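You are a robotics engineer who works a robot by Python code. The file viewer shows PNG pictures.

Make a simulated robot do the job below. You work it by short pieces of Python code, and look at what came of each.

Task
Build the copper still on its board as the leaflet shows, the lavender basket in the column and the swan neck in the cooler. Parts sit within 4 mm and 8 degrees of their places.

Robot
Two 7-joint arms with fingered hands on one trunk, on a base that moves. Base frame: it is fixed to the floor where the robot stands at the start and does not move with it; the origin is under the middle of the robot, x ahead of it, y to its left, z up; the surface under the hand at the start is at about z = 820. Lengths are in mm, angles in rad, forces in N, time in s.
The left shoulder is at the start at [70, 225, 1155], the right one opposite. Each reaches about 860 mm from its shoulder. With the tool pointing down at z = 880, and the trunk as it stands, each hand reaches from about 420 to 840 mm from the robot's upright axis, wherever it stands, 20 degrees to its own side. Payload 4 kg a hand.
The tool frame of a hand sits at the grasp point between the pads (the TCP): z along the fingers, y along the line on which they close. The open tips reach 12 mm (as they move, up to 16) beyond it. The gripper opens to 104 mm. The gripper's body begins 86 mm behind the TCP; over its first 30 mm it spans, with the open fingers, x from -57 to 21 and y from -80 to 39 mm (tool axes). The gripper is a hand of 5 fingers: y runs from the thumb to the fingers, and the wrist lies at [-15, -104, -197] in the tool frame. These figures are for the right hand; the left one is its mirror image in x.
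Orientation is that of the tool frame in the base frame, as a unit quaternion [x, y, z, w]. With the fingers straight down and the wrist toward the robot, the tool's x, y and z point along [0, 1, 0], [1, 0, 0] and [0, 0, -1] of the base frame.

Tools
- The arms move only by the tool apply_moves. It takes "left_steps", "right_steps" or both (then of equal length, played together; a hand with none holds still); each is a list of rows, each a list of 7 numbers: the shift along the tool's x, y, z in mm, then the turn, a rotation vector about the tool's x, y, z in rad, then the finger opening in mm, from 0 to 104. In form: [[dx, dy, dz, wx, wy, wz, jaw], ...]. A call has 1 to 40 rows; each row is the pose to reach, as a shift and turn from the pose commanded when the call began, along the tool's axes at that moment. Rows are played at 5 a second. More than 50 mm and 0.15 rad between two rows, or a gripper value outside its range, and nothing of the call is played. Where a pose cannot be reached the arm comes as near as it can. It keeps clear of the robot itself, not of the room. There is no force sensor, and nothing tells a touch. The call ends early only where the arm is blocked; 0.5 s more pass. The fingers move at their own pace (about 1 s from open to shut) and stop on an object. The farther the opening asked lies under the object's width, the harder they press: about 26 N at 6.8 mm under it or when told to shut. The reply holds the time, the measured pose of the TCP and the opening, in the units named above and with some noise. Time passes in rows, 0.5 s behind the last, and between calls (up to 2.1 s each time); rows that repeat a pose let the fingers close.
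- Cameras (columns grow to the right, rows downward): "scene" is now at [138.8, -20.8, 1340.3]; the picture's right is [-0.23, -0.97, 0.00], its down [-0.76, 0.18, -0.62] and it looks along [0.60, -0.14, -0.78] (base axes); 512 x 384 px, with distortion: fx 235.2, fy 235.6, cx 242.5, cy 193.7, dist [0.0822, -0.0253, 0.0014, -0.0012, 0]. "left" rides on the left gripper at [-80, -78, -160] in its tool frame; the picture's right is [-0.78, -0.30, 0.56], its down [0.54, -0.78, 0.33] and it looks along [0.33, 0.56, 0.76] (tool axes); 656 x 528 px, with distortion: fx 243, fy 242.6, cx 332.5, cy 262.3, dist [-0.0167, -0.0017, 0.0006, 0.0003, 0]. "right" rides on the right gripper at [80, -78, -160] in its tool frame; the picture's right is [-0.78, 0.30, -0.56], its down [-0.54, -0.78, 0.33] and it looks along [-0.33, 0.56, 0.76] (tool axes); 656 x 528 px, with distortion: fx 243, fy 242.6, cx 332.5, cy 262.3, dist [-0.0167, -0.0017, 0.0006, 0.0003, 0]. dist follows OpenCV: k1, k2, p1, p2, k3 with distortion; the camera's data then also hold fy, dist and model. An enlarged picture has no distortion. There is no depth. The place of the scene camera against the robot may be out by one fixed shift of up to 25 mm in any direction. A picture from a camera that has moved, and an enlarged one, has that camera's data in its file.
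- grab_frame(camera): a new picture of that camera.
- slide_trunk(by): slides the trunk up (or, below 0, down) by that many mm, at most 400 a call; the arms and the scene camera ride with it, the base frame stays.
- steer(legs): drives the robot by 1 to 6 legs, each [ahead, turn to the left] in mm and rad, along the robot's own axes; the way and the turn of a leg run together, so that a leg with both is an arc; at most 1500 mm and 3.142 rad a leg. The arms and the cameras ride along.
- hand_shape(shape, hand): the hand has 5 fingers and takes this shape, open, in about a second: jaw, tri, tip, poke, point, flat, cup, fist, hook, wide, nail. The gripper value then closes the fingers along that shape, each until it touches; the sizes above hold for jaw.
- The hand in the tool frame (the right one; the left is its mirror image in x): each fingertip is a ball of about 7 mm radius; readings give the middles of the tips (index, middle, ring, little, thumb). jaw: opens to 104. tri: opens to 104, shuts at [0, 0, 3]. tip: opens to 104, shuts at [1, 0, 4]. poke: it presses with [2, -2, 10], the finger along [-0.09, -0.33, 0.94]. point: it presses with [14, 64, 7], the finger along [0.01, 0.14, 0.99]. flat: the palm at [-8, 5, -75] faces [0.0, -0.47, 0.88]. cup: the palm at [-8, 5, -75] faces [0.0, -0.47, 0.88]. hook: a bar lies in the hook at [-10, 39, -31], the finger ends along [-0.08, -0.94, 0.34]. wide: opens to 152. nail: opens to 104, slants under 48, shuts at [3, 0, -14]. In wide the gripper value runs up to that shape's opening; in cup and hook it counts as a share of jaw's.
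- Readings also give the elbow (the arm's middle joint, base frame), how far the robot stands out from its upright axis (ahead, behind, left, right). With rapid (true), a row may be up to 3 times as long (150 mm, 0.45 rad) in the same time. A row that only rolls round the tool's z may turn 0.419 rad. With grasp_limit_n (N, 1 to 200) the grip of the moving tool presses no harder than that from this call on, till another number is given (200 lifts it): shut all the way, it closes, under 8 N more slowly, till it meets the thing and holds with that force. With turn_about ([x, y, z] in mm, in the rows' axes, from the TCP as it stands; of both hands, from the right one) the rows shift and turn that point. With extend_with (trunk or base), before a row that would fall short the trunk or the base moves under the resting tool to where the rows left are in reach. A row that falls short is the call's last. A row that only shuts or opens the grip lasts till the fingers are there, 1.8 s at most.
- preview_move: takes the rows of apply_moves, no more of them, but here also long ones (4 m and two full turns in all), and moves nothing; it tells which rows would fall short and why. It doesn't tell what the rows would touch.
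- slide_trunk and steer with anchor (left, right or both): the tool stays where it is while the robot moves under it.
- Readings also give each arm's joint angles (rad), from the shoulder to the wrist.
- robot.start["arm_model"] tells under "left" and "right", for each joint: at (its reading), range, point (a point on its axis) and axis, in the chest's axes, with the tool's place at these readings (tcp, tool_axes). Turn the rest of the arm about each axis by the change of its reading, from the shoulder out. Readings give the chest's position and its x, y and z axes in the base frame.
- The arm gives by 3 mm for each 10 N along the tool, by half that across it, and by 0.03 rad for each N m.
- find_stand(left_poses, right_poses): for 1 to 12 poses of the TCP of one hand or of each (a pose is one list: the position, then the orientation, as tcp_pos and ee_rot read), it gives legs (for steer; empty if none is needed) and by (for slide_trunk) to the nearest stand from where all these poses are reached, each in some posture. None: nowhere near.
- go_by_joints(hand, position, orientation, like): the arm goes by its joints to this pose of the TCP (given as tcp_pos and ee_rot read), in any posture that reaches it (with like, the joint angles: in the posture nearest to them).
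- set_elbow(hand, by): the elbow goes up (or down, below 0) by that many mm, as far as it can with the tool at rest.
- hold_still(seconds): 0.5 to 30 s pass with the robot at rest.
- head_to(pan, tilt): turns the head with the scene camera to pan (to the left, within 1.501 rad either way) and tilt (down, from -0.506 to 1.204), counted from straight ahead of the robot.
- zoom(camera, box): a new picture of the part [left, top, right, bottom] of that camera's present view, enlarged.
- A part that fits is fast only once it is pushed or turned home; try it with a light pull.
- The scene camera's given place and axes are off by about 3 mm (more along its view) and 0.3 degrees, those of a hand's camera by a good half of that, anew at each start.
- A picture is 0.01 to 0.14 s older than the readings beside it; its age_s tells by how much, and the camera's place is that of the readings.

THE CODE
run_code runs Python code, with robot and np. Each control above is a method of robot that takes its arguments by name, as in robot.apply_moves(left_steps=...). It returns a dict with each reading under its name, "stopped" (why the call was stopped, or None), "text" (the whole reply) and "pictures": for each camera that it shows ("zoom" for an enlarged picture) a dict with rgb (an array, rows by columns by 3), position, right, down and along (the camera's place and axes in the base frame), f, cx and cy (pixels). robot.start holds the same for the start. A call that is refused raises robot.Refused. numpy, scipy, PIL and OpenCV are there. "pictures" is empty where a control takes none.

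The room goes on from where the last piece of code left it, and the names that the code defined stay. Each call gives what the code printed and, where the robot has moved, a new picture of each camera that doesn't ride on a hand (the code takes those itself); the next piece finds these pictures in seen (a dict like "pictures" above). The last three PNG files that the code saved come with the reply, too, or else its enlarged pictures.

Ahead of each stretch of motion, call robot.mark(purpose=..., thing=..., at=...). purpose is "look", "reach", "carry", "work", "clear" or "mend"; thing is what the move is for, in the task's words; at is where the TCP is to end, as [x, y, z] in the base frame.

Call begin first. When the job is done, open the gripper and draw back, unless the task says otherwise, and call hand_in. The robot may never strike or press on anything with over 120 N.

Request:
begin()

```text
The code runs in /workdir/runs/start0.
t: 0.0
left_tcp_pos: [487.7, 337.7, 1085.5]
left_ee_rot: [0.706, 0.708, 0.0, -0.001]
left_finger_gap: 103.8
left_shape: jaw
left_fingertips: [[-6.2, 58.8, 3.0], [11.3, 59.0, 4.1], [28.0, 59.8, 0.2], [43.1, 56.9, -19.2], [0.7, -59.0, 2.3]]
left_joint angles: [0.934, 1.038, -0.288, 2.07, 1.133, -1.84, 0.595]
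left_elbow: [223.3, 505.4, 1067.6]
right_tcp_pos: [569.3, -142.8, 1136.8]
right_ee_rot: [0.707, 0.707, 0.0, 0.0]
right_finger_gap: 103.4
right_shape: jaw
right_fingertips: [[6.0, 58.1, 3.2], [-10.6, 58.9, 3.9], [-27.5, 58.9, 0.7], [-42.9, 57.1, -19.2], [-0.2, -59.2, 2.7]]
right_joint angles: [1.571, 0.585, -0.991, 1.754, -2.07, 1.822, -2.192]
right_elbow: [355.7, -392.7, 1165.4]
trunk travel left (down, up): [-650.0, 290.0]
robot x, y, heading: [-1.3, -1.7, -0.003]
stands out: [647.0, 270.0, 587.0, 471.0]
chest position: [0.4, -0.5, 1155.2]
chest axes: [[1.0, 0.0, -0.0002], [0.0, 1.0, -0.0001], [0.0002, 0.0001, 1.0]]
head pan, tilt: [-0.23, 0.901]
at 0 s; pictures: scene
```

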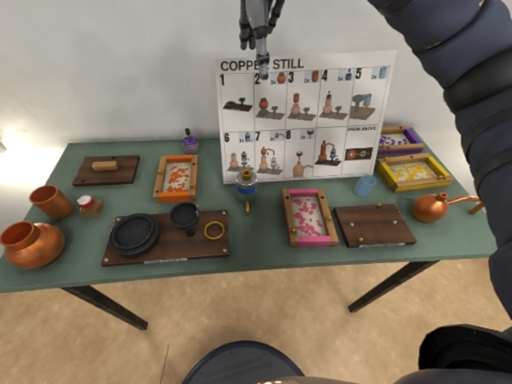

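```python
from PIL import Image
import cv2
def save(p,name,scale=1):
    im=Image.fromarray(np.array(p['rgb']).astype(np.uint8))
    if scale!=1: im=im.resize((int(im.width*scale),int(im.height*scale)),Image.LANCZOS)
    im.save(name)
print(robot.start.keys())
print({k:v for k,v in robot.start['pictures']['scene'].items() if k!='rgb'})
print(robot.start['arm_model'])
z=robot.zoom(camera='scene',box=[210,45,400,190]); p=z['pictures']['zoom']; print(p['rgb'].shape, {k:v for k,v in p.items() if k!='rgb'}); save(p,'a.png')
```

```text
dict_keys(['stopped', 'text', 't', 'left_tcp_pos', 'left_ee_rot', 'left_finger_gap', 'left_shape', 'left_fingertips', 'left_joint angles', 'left_elbow', 'right_tcp_pos', 'right_ee_rot', 'right_finger_gap', 'right_shape', 'right_fingertips', 'right_joint angles', 'right_elbow', 'trunk travel left (down, up)', 'robot x, y, heading', 'stands out', 'chest position', 'chest axes', 'head pan, tilt', 'pictures', 'arm_model'])
{'position': array([ 138.8,  -20.8, 1340.3]), 'right': array([-2.276e-01, -9.738e-01,  1.000e-04]), 'down': array([-0.7634,  0.1783, -0.6208]), 'along': array([ 0.6045, -0.1414, -0.7839]), 'f': 235.2, 'cx': 242.5, 'cy': 193.7, 'fy': 235.6, 'dist': array([ 0.0822, -0.0253,  0.0014, -0.0012,  0.    ]), 'model': 'radial', 'age_s': 0.015}
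{'left': {'at': [0.93323, 1.03812, -0.2885, 2.06979, 1.13185, -1.8401, 0.59463], 'range': [[-1.15192, 2.96706], [-0.40143, 2.56563], [-2.56563, 2.56563], [0.03491, 2.51327], [-2.86234, 2.86234], [-2.00713, 2.00713], [-3.00197, 3.00197]], 'point': [[69.8, 154.9, 0.1], [69.8, 224.9, 0.1], [110.2, 310.2, -29.8], [219.8, 506.3, -87.1], [281.8, 466.6, -17.7], [382.7, 352.9, 128.4], [415.8, 352.9, 84.5]], 'axis': [[0.0, -1.0, -0.0001], [0.5951, -0.0001, 0.8037], [-0.4081, -0.8615, 0.3021], [0.4945, -0.4868, -0.7201], [-0.4786, 0.5391, -0.693], [-0.4467, -0.829, -0.3365], [-0.6014, -0.0002, 0.7989]], 'slides': [False, False, False, False, False, False, False], 'tcp': [487.0, 337.9, -68.9], 'tool_axes': [[-0.0011, 1.0, -0.0006], [1.0, 0.0011, -0.0005], [-0.0005, -0.0006, -1.0]]}, 'right': {'at': [1.57062, 0.58416, -0.9917, 1.75493, -2.07048, 1.8216, -2.19266], 'range': [[-1.15192, 2.96706], [-0.40143, 2.56563], [-2.56563, 2.56563], [0.03491, 2.51327], [-2.86234, 2.86234], [-2.00713, 2.00713], [-3.00197, 3.00197]], 'point': [[69.8, -155.1, 0.1], [69.8, -225.1, 0.1], [152.4, -279.7, 0.1], [354.3, -393.1, 11.0], [402.3, -323.3, 66.4], [465.7, -157.3, 179.8], [498.8, -157.3, 135.9]], 'axis': [[0.0, -1.0, -0.0001], [0.0, 0.0001, -1.0], [0.8342, -0.5515, 0.0], [-0.3018, -0.4566, 0.8369], [0.301, 0.7873, 0.5381], [-0.6494, 0.5824, -0.489], [0.6018, 0.0004, -0.7987]], 'slides': [False, False, False, False, False, False, False], 'tcp': [570.1, -142.2, -17.4], 'tool_axes': [[-0.0003, 1.0, 0.0003], [1.0, 0.0003, -0.0001], [-0.0001, 0.0003, -1.0]]}}
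(384, 512, 3) {'position': array([ 138.8,  -20.8, 1340.3]), 'right': array([-2.276e-01, -9.738e-01,  1.000e-04]), 'down': array([-0.7634,  0.1783, -0.6208]), 'along': array([ 0.6045, -0.1414, -0.7839]), 'f': 640.6, 'cx': 91.4, 'cy': 394.0, 'age_s': 0.015}
at 0 s; pictures: a.png
```

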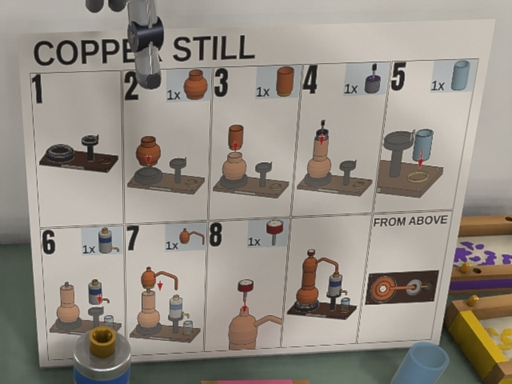

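```python
def Z(box,name,cam='scene',scale=2):
    z=robot.zoom(camera=cam,box=box); p=z['pictures']['zoom']; save(p,name,scale); return p
Z([215,62,300,126],'a.png');Z([300,60,390,128],'b.png');Z([215,122,300,186],'c.png')
```

```text
at 0 s; pictures: a.png, b.png, c.png
```

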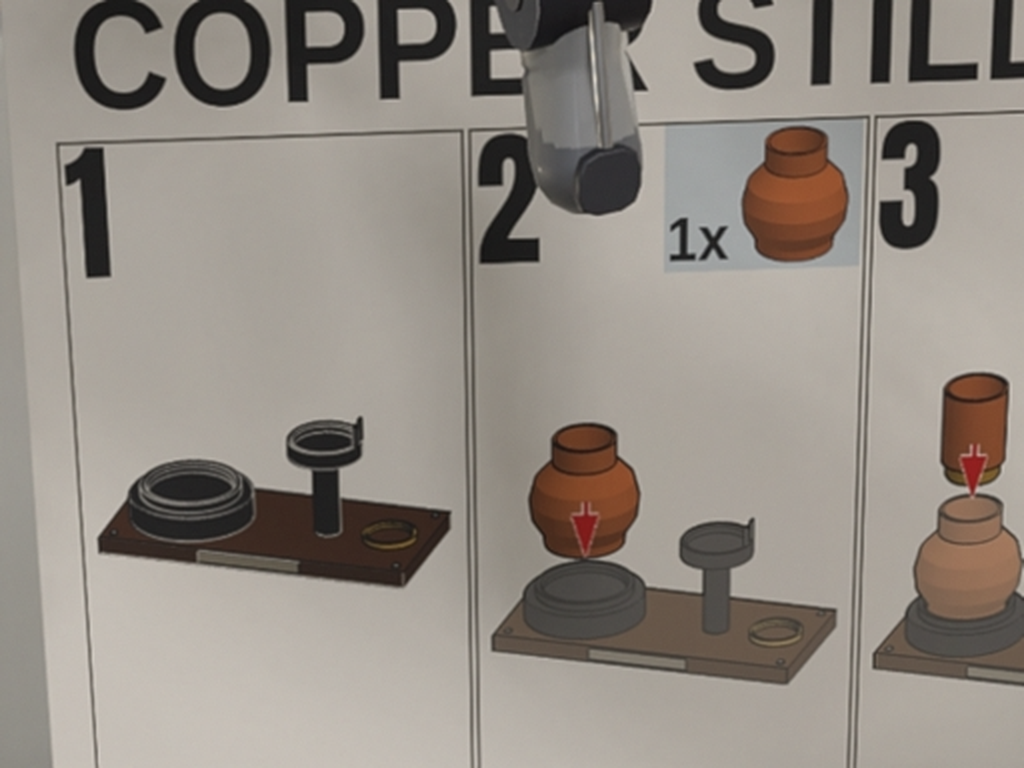

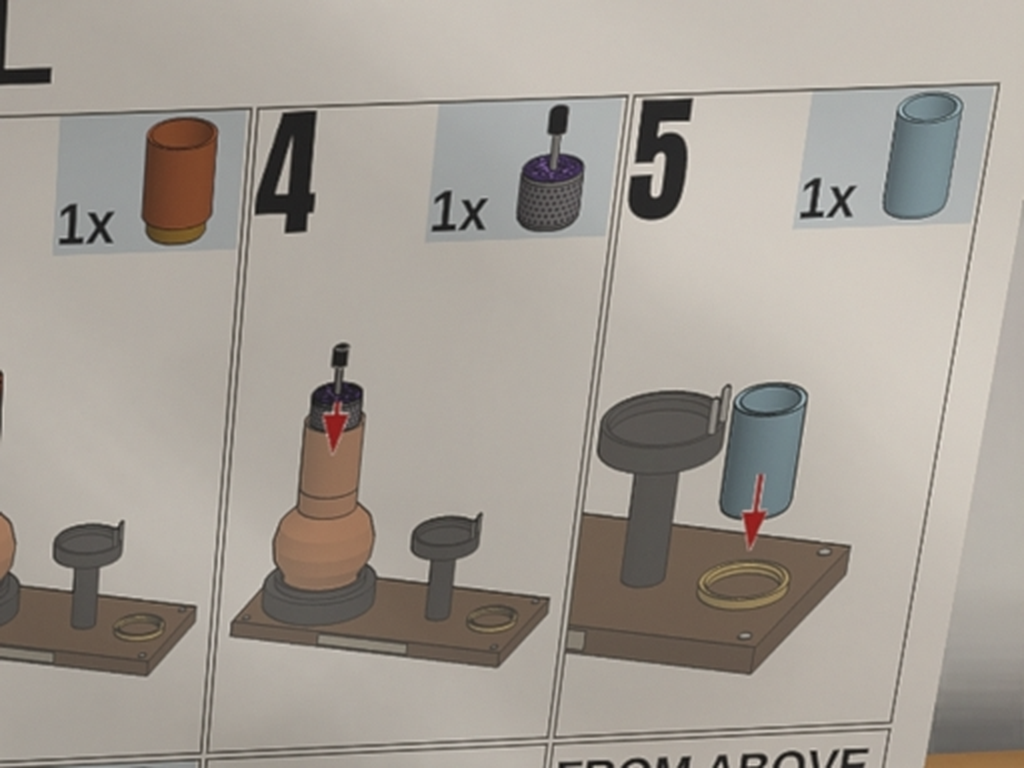

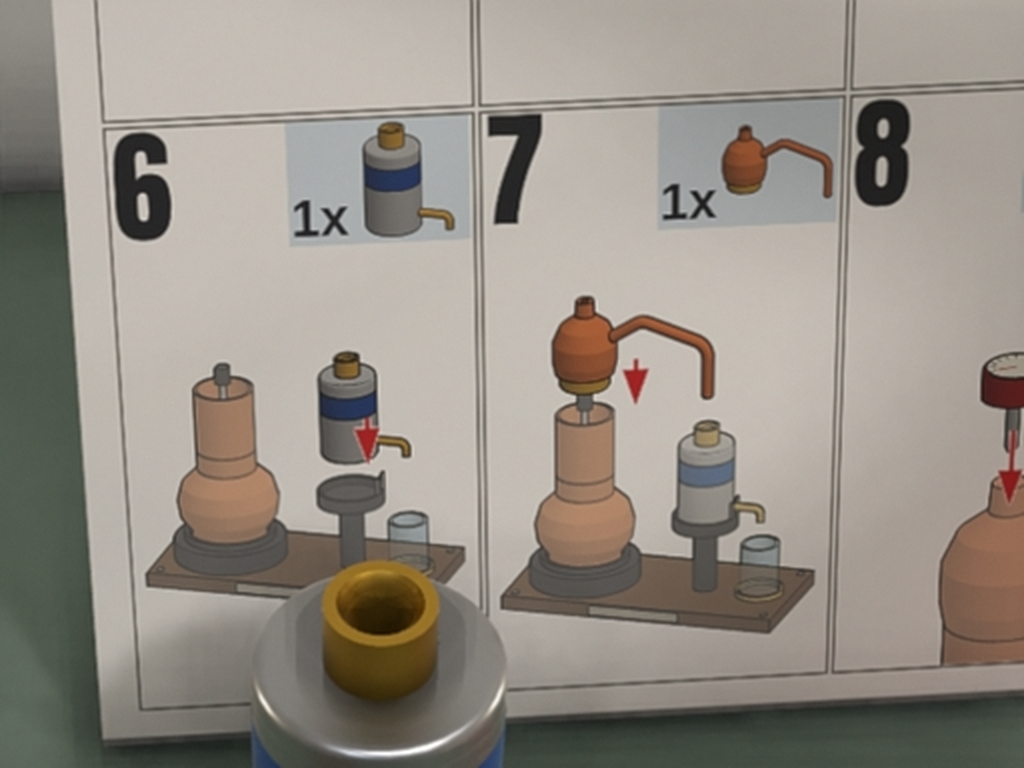

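```python
Z([295,120,385,186],'a.png');Z([0,170,130,280],'b.png');Z([95,185,245,275],'c.png')
```

```text
at 0 s; pictures: a.png, b.png, c.png
```

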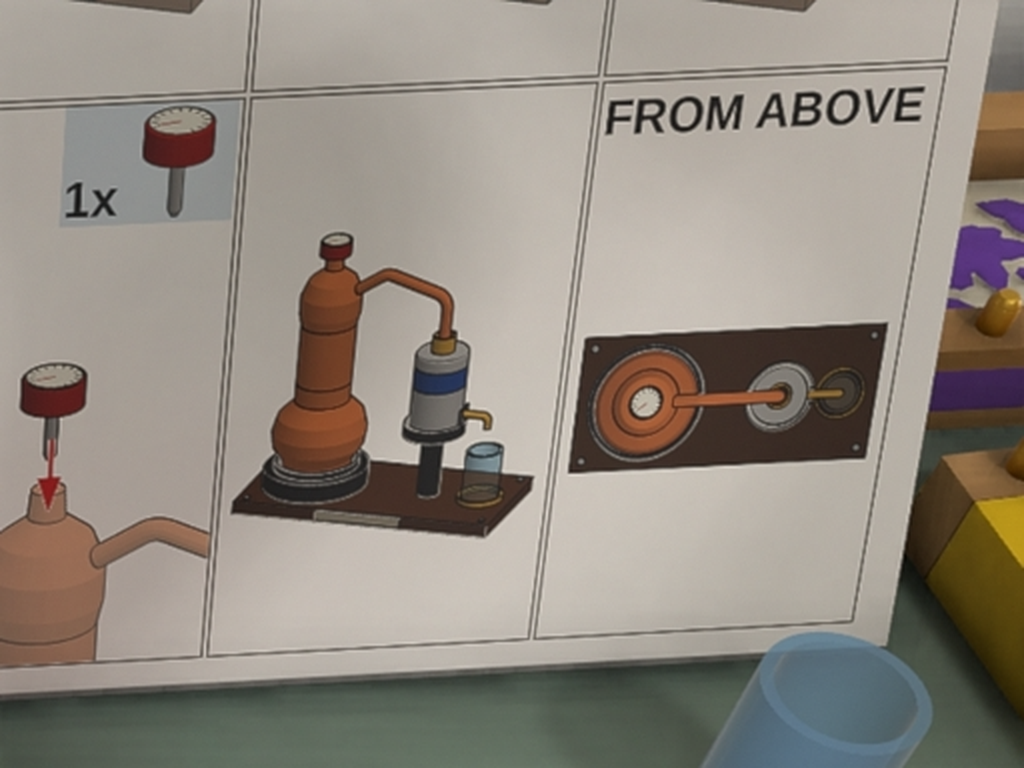

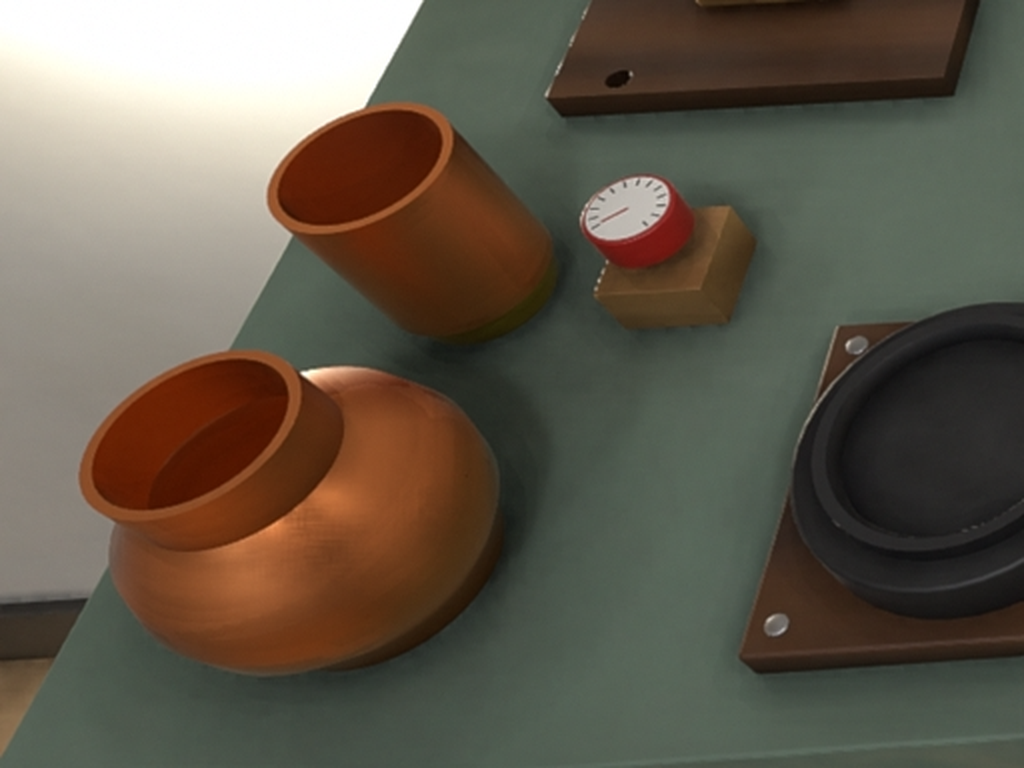

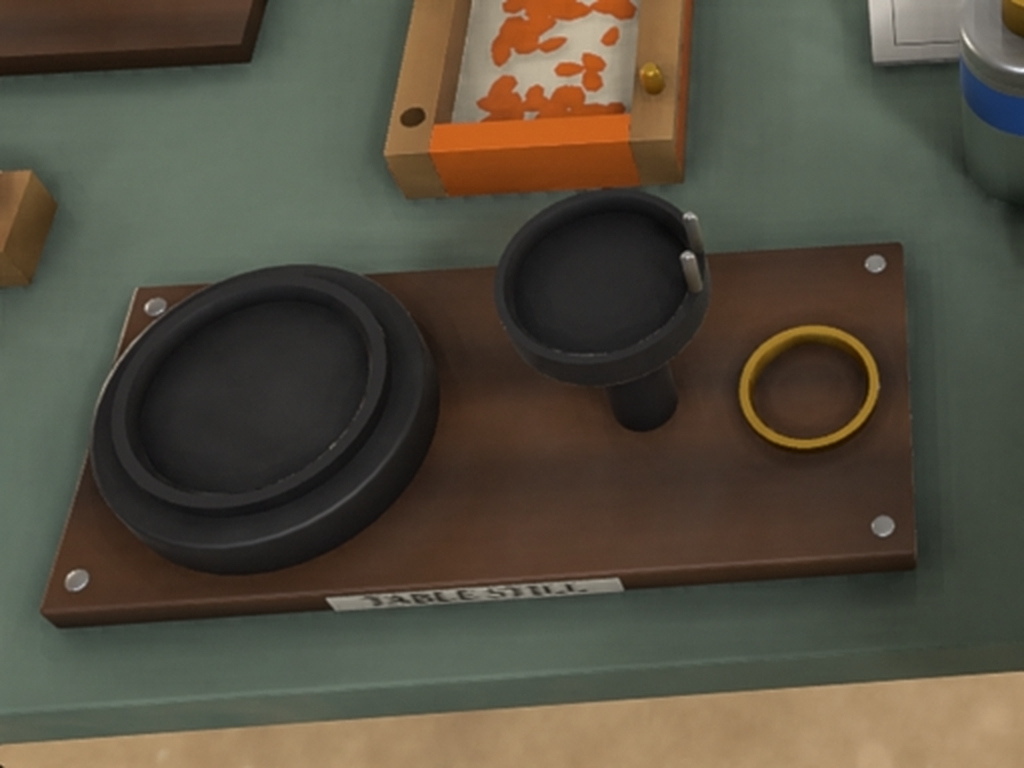

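```python
Z([330,160,500,270],'a.png');Z([150,115,280,220],'b.png');Z([270,170,420,260],'c.png')
```

```text
at 0 s; pictures: a.png, b.png, c.png
```

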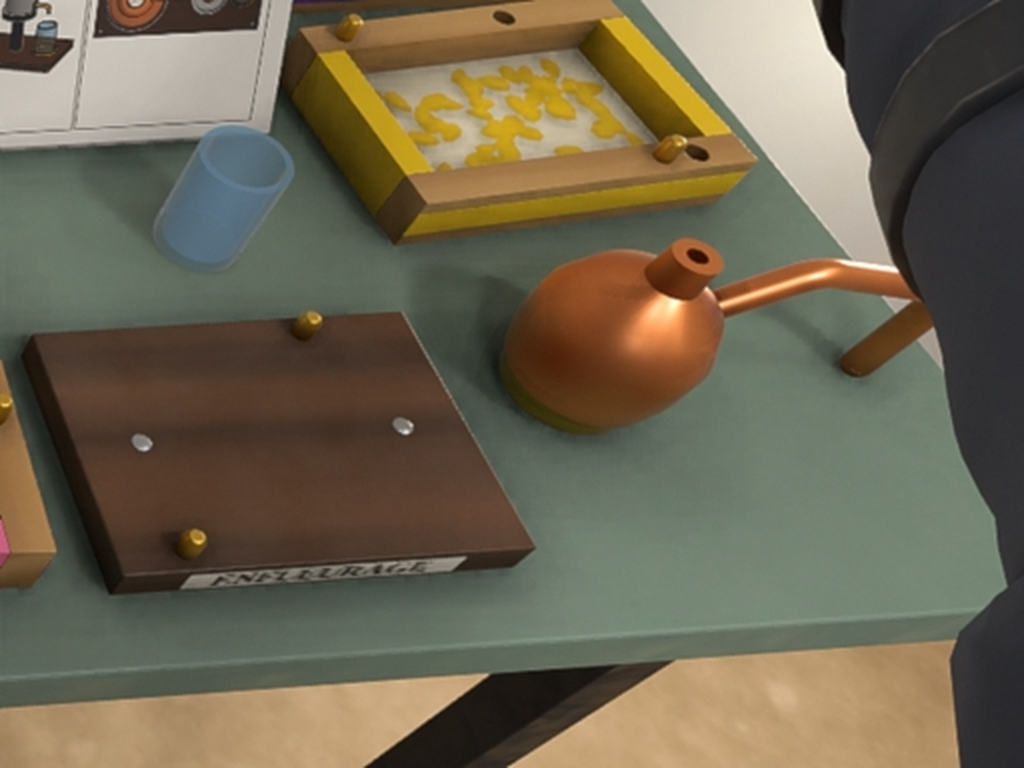

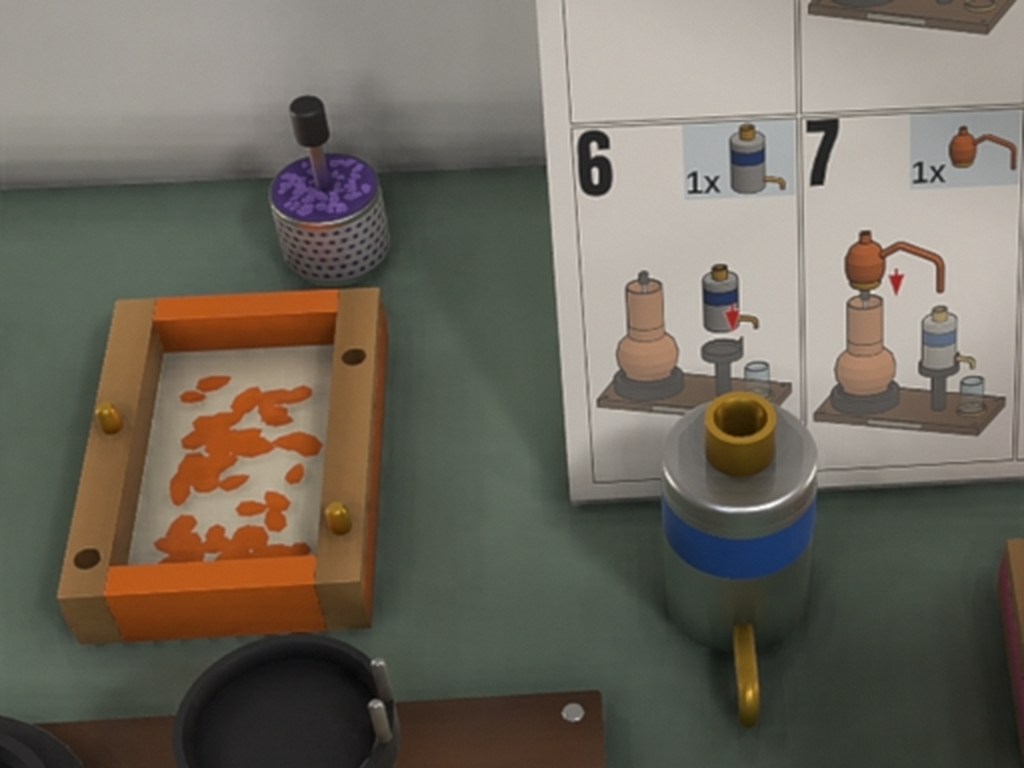

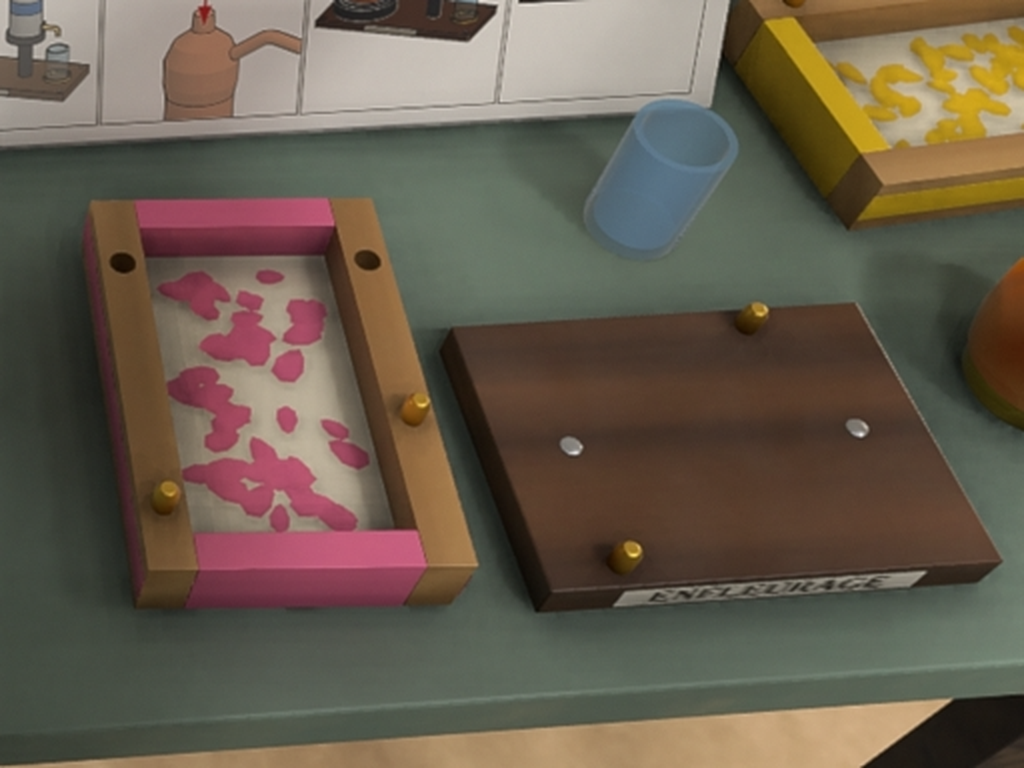

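```python
PL0=robot.grab_frame(camera='left')['pictures']['left']; save(PL0,'a.png',1.6)
PR0=robot.grab_frame(camera='right')['pictures']['right']; save(PR0,'b.png',1.6)
PS0=robot.grab_frame(camera='scene')['pictures']['scene']; save(PS0,'c.png',2)
for p in (PL0,PR0,PS0): print({k:v for k,v in p.items() if k!='rgb'})
```

```text
{'position': array([ 411. ,  258.8, 1245.2]), 'right': array([-0.2957, -0.7774, -0.5552]), 'down': array([-0.7782,  0.533 , -0.3321]), 'along': array([ 0.5542,  0.3339, -0.7626]), 'f': 243.0, 'cx': 332.5, 'cy': 262.3, 'fy': 242.6, 'dist': array([-0.0167, -0.0017,  0.0006,  0.0003,  0.    ]), 'model': 'radial', 'age_s': 0.034}
{'position': array([ 494.1,  -62.9, 1299.5]), 'right': array([ 0.2967, -0.777 ,  0.5553]), 'down': array([-0.7773, -0.5342, -0.3322]), 'along': array([ 0.5548, -0.333 , -0.7624]), 'f': 243.0, 'cx': 332.5, 'cy': 262.3, 'fy': 242.6, 'dist': array([-0.0167, -0.0017,  0.0006,  0.0003,  0.    ]), 'model': 'radial', 'age_s': 0.023}
{'position': array([ 138.8,  -20.8, 1340.3]), 'right': array([-2.276e-01, -9.738e-01,  1.000e-04]), 'down': array([-0.7634,  0.1783, -0.6208]), 'along': array([ 0.6045, -0.1414, -0.7839]), 'f': 235.2, 'cx': 242.5, 'cy': 193.7, 'fy': 235.6, 'dist': array([ 0.0822, -0.0253,  0.0014, -0.0012,  0.    ]), 'model': 'radial', 'age_s': 0.015}
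at 0 s; pictures: a.png, b.png, c.png
```

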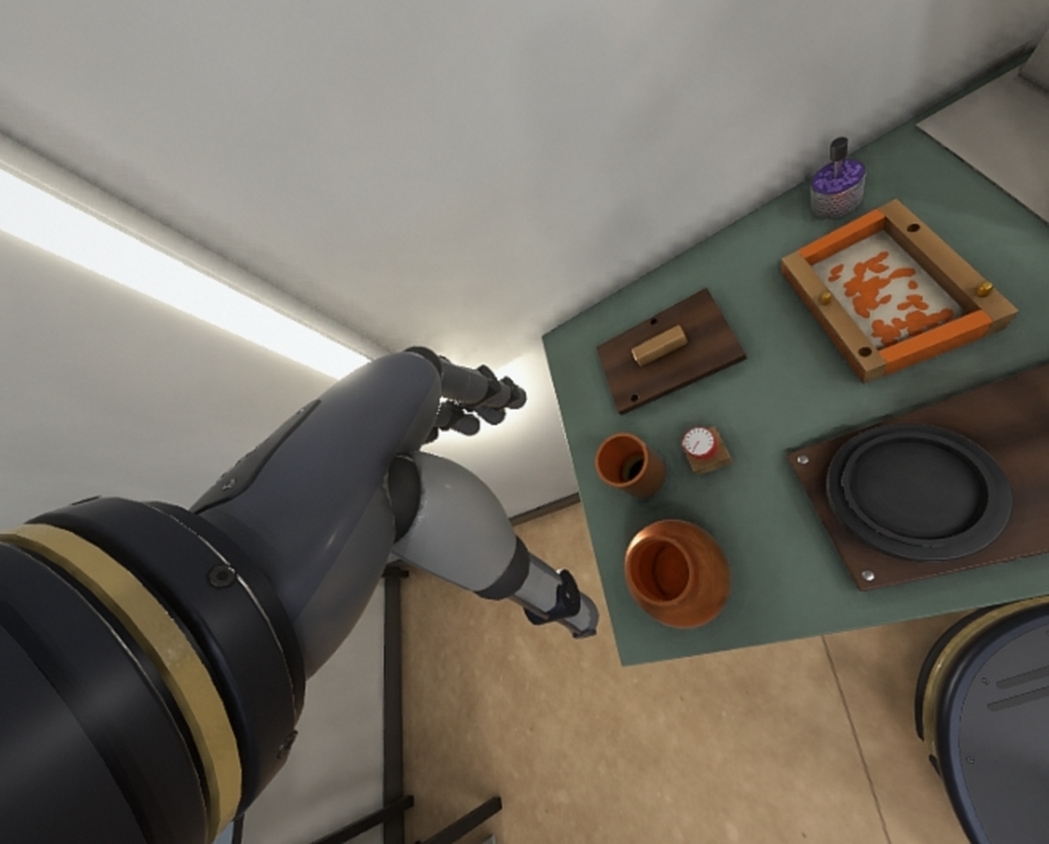

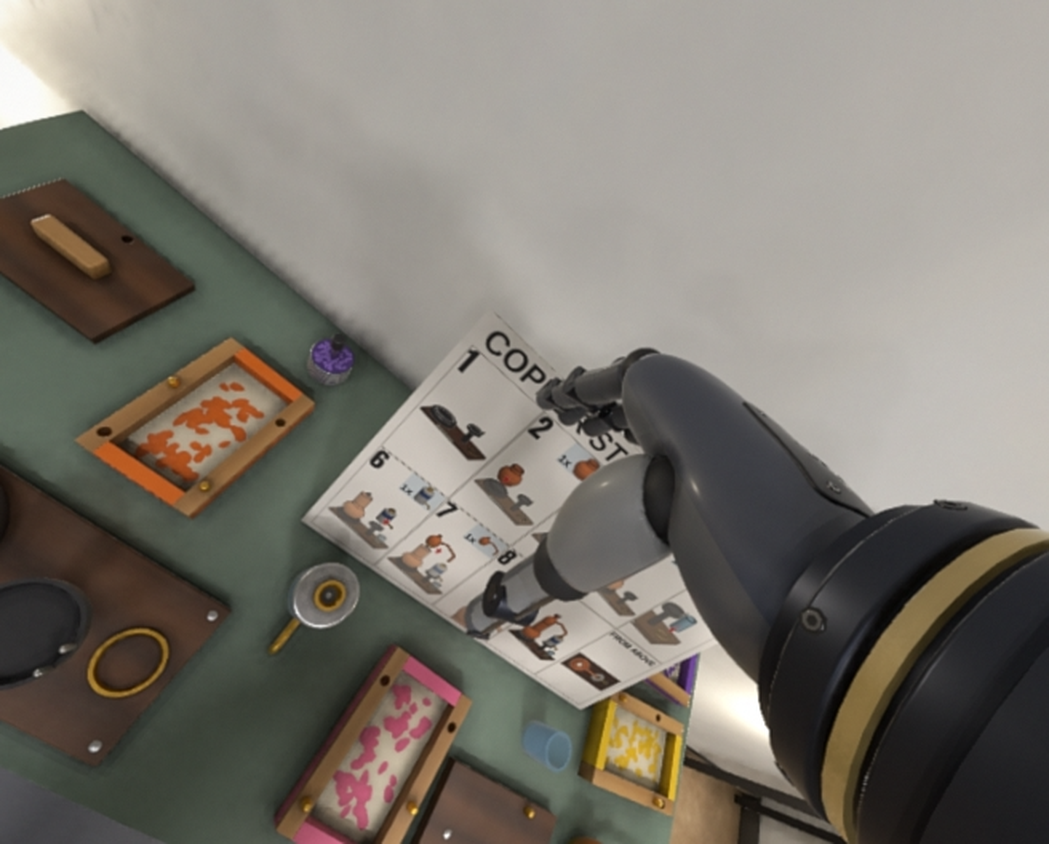

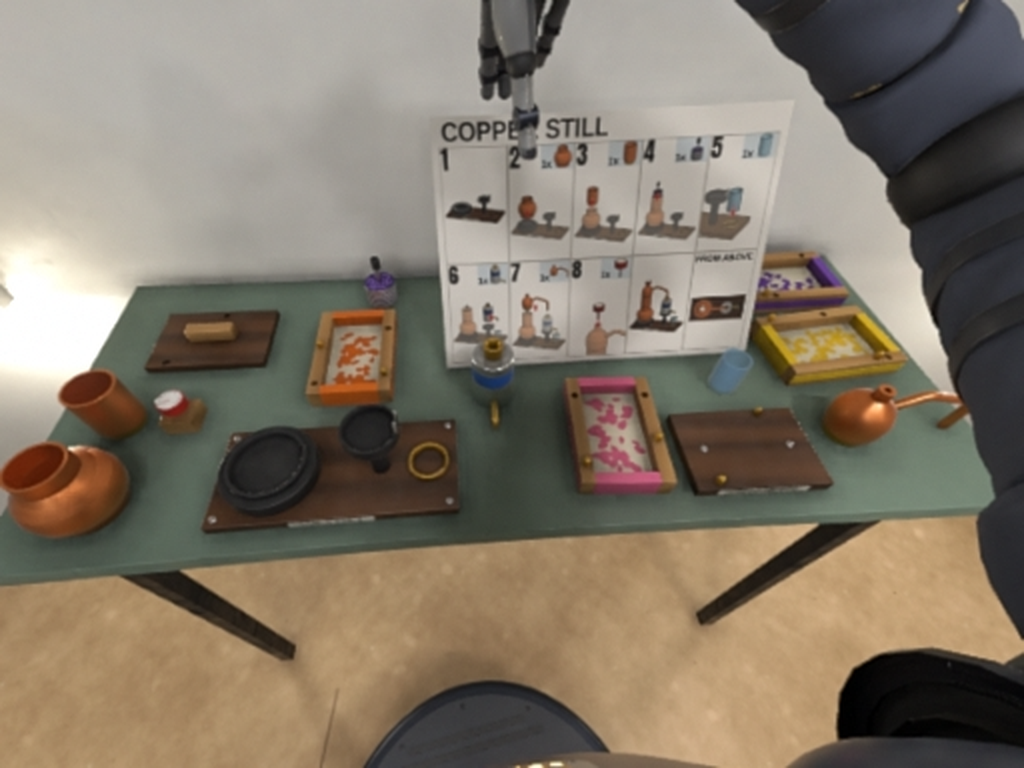

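```python
from scipy.spatial.transform import Rotation as Rot
from scipy.optimize import least_squares
from PIL import ImageDraw
SH=np.zeros(3)   # scene camera shift
def cpos(p):
    return np.array(p['position'],float)+(SH if p.get('cam')=='scene' else 0)
def Kd(p):
    K=np.array([[p['f'],0,p['cx']],[0,p.get('fy',p['f']),p['cy']],[0,0,1.]])
    return K,np.array(p.get('dist',np.zeros(5)),float)
def Rm(p):
    M=np.array([p['right'],p['down'],p['along']],float); U,_,Vt=np.linalg.svd(M); return U@Vt
def ray(p,u,v):
    K,d=Kd(p); x=cv2.undistortPoints(np.array([[[u,v]]],float),K,d)[0,0]
    r=Rm(p).T@np.array([x[0],x[1],1]); return r/np.linalg.norm(r)
def proj(p,X):
    X=np.atleast_2d(np.array(X,float)); K,d=Kd(p); Xc=(X-cpos(p))@Rm(p).T
    return cv2.projectPoints(Xc,np.zeros(3),np.zeros(3),K,d)[0][:,0]
def onz(p,u,v,z):
    r=ray(p,u,v); c=cpos(p); return c+r*(z-c[2])/r[2]
def tri(obs):
    A=np.zeros((3,3));b=np.zeros(3)
    for p,u,v in obs:
        r=ray(p,u,v);M=np.eye(3)-np.outer(r,r);A+=M;b+=M@cpos(p)
    X=np.linalg.solve(A,b)
    return X,[float(np.linalg.norm(np.cross(X-cpos(p),ray(p,u,v)))) for p,u,v in obs]
def up(p,s):
    q=dict(p); im=Image.fromarray(np.array(p['rgb']).astype(np.uint8)); q['rgb']=np.array(im.resize((int(im.width*s),int(im.height*s)),Image.BICUBIC))
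    q['f']=p['f']*s; q['fy']=p.get('fy',p['f'])*s; q['cx']=(p['cx']+.5)*s-.5; q['cy']=(p['cy']+.5)*s-.5; return q
def Z(box,name,cam='scene',s=None):
    p=robot.zoom(camera=cam,box=[int(b) for b in box])['pictures']['zoom']; p['cam']=cam
    if s is None: s=2 if cam=='scene' else 1.5
    p=up(p,s)
    if name: save(p,name)
    return p
PS0['cam']='scene';PL0['cam']='left';PR0['cam']='right'
zL1=Z([480,240,656,382],'a.png','left')
zR1=Z([0,330,240,510],'b.png','right')
zS1=Z([95,175,275,275],'c.png')
for p in (zL1,zR1,zS1): print(p['rgb'].shape,{k:v for k,v in p.items() if k!='rgb'})
```

```text
(790, 984, 3) {'position': array([ 411. ,  258.8, 1245.2]), 'right': array([-0.2957, -0.7774, -0.5552]), 'down': array([-0.7782,  0.533 , -0.3321]), 'along': array([ 0.5542,  0.3339, -0.7626]), 'f': 1261.0500000000002, 'cx': -770.0, 'cy': 132.25, 'age_s': 0.034, 'cam': 'left', 'fy': 1261.0500000000002}
(790, 984, 3) {'position': array([ 494.1,  -62.9, 1299.5]), 'right': array([ 0.2967, -0.777 ,  0.5553]), 'down': array([-0.7773, -0.5342, -0.3322]), 'along': array([ 0.5548, -0.333 , -0.7624]), 'f': 894.1500000000001, 'cx': 1325.8000000000002, 'cy': -222.64999999999998, 'age_s': 0.023, 'cam': 'right', 'fy': 894.1500000000001}
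(768, 1024, 3) {'position': array([ 138.8,  -20.8, 1340.3]), 'right': array([-2.276e-01, -9.738e-01,  1.000e-04]), 'down': array([-0.7634,  0.1783, -0.6208]), 'along': array([ 0.6045, -0.1414, -0.7839]), 'f': 1370.2, 'cx': 835.1, 'cy': 204.9, 'age_s': 0.015, 'cam': 'scene', 'fy': 1370.2}
at 0 s; pictures: a.png, b.png, c.png
```

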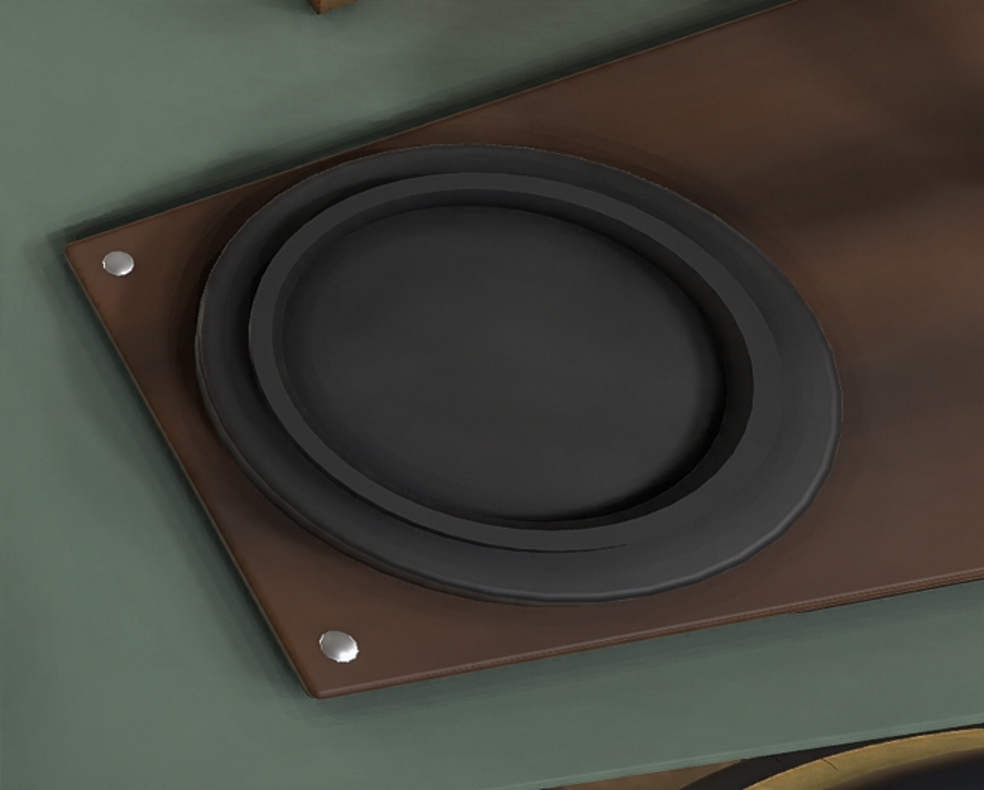

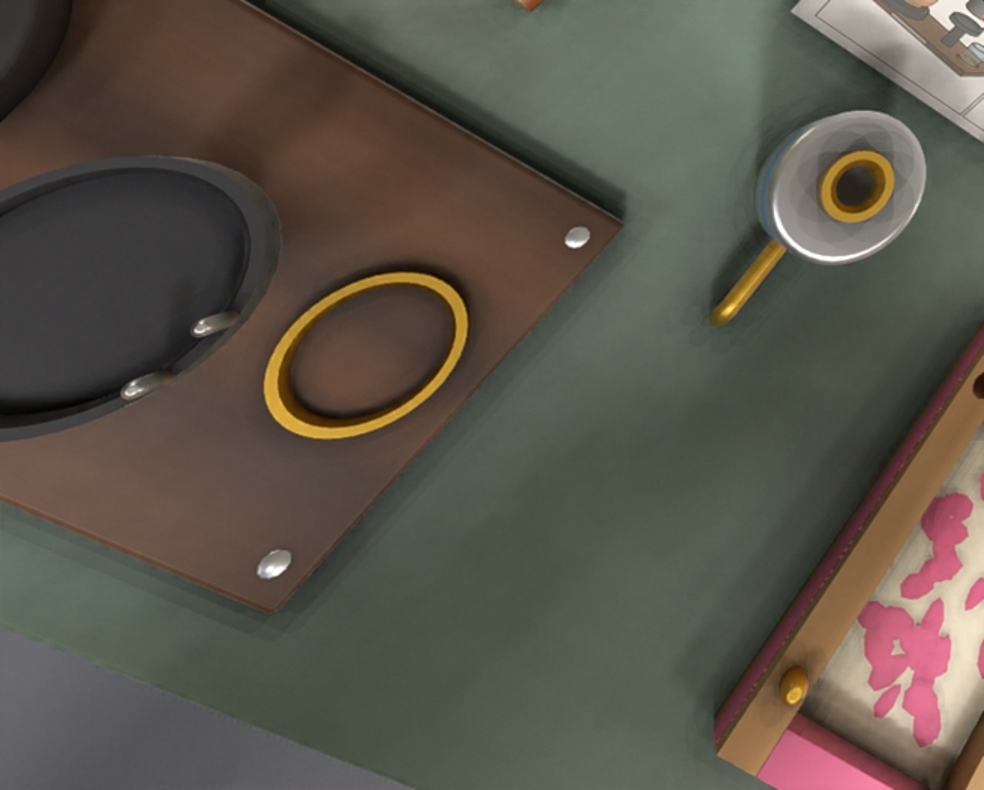

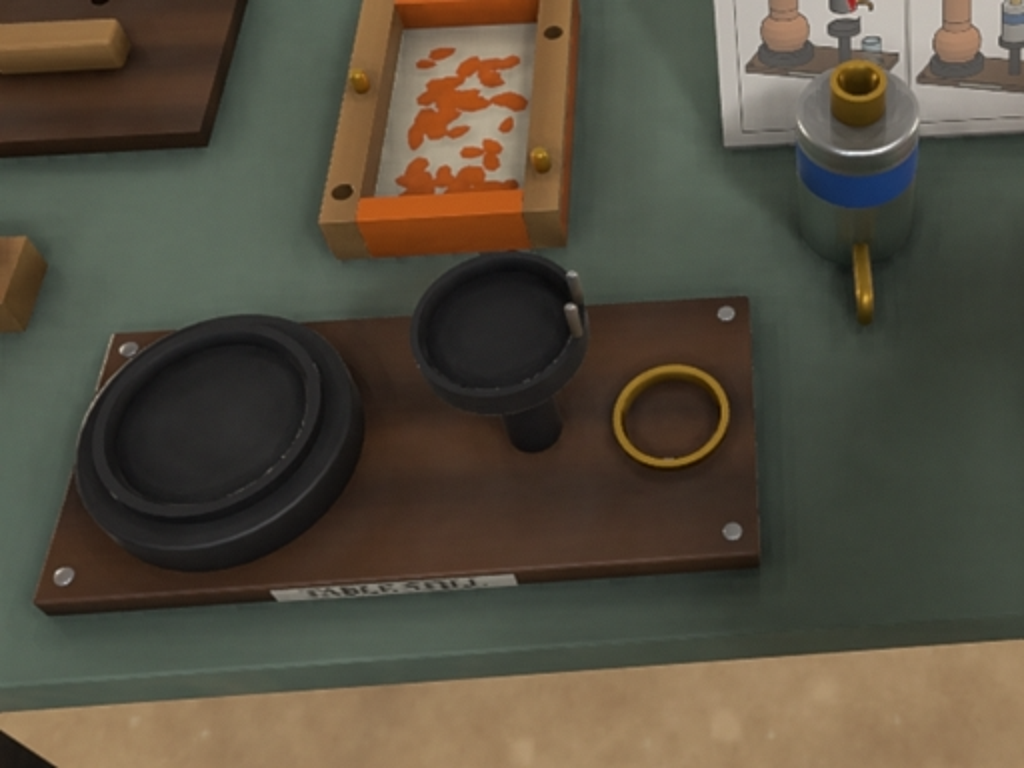

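```python
zL2=Z([470,80,650,245],'a.png','left')
zR2=Z([35,195,245,345],'b.png','right')
zS2=Z([125,120,245,210],'c.png')
```

```text
at 0 s; pictures: a.png, b.png, c.png
```

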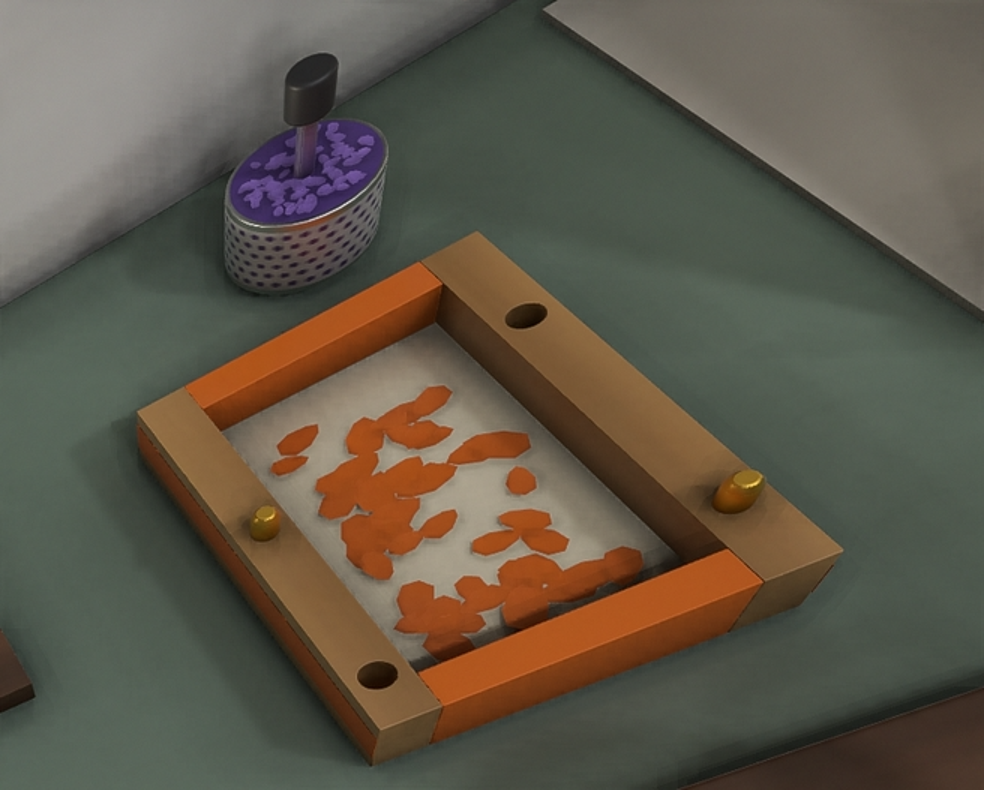

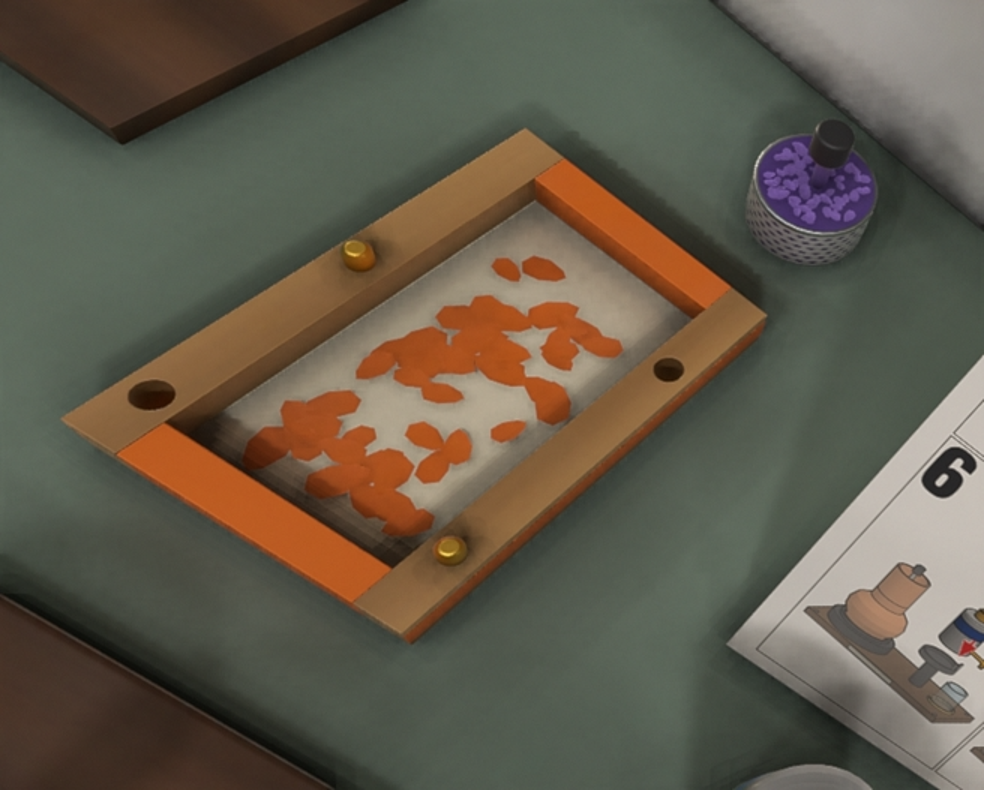

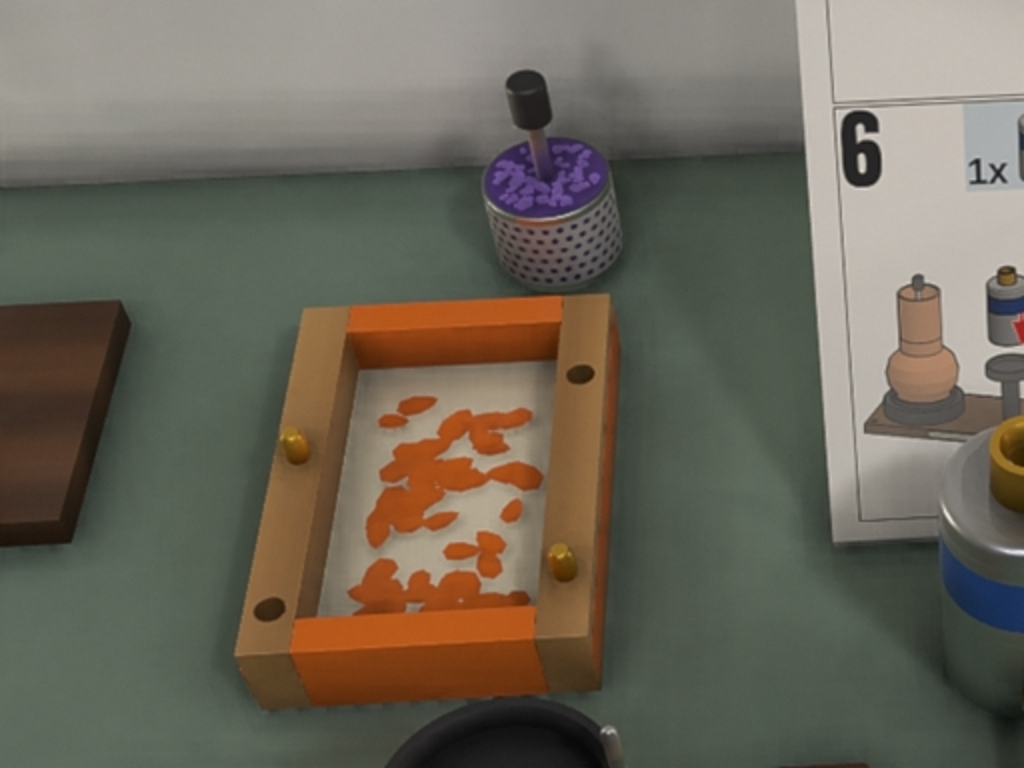

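```python
pts={
'holeN':[(zL2,377,675),(zR2,151.5,395),(zS2,269,608.5)],
'holeF':[(zL2,525.5,316),(zR2,668.5,370),(zS2,580,374)],
'cFL':[(zL2,137,412),(zR2,526,128),(zS2,303,308.5)],
'cFR':[(zL2,477,231.5),(zR2,767,315),(zS2,610,294.5)],
'cNL':[(zL2,378,731),(zR2,62,418),(zS2,235,656)],
'cNR':[(zL2,844,550),(zR2,402,634),(zS2,591,637)],
'knob':[(zL2,313,72),(zR2,834,134),(zS2,525.5,82)],
'sFL':[(zL1,118,263.5),(zS1,128,348.5)],
'sNL':[(zL1,338,646.5),(zS1,64,575.5)],
'sFR':[(zR1,577,237.5),(zS1,726,313.5)],
'sNR':[(zR1,274,564),(zS1,732,531)],
}
for k,o in pts.items():
    if len(o)==3: print(k,np.round(tri(o[:2])[0],1),np.round(tri(o[:2])[1],2))
def f(s):
    global SH
    SH=s; r=[]
    for k,o in pts.items():
        X,_=tri(o)
        for p,u,v in o: r+=list(np.cross(X-cpos(p),ray(p,u,v)))
    return np.array(r)
s=least_squares(f,np.zeros(3),diff_step=None,x_scale=10); f(s.x); print(SH)
for k,o in pts.items(): X,e=tri(o); print(k,np.round(X,1),np.round(e,2))
```

```text
holeN [558.8 110.  841.2] [0.63 0.63]
holeF [639.6   6.3 839.6] [0.58 0.58]
cFL [694.1  96.5 840. ] [0.16 0.16]
cFR [677.7  -8.2 838.9] [0.39 0.39]
cNL [543.6 120.7 840.2] [0.56 0.56]
cNR [526.7  15.9 840. ] [0.86 0.86]
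knob [734.7   7.5 889.4] [0.12 0.12]
[ -9.17458512   2.24044165 -18.59566272]
holeN [558.8 109.9 840.8] [0.71 0.59 0.25]
holeF [639.5   6.4 840.1] [0.5  0.71 0.23]
cFL [693.9  96.7 840.1] [0.17 0.28 0.31]
cFR [677.5  -8.  839.3] [0.31 0.56 0.29]
cNL [543.6 120.5 839.5] [0.69 0.58 0.43]
cNR [526.7  15.5 839.2] [1.01 0.88 0.54]
knob [734.6   7.6 889.9] [0.34 0.09 0.32]
sFL [504.4 203.1 826.1] [0.08 0.08]
sNL [404.1 218.8 825. ] [0.06 0.06]
sFR [462.6 -48.3 828.2] [0.25 0.25]
sNR [362.4 -32.2 828.8] [0.1 0.1]
at 0 s; pictures: none, as the robot has not moved
```

```python
zL3=Z([350,255,490,400],'a.png','left')
zS3=Z([0,175,125,275],'b.png')
zS4=Z([395,170,505,250],'c.png')
```

```text
at 0 s; pictures: a.png, b.png, c.png
```

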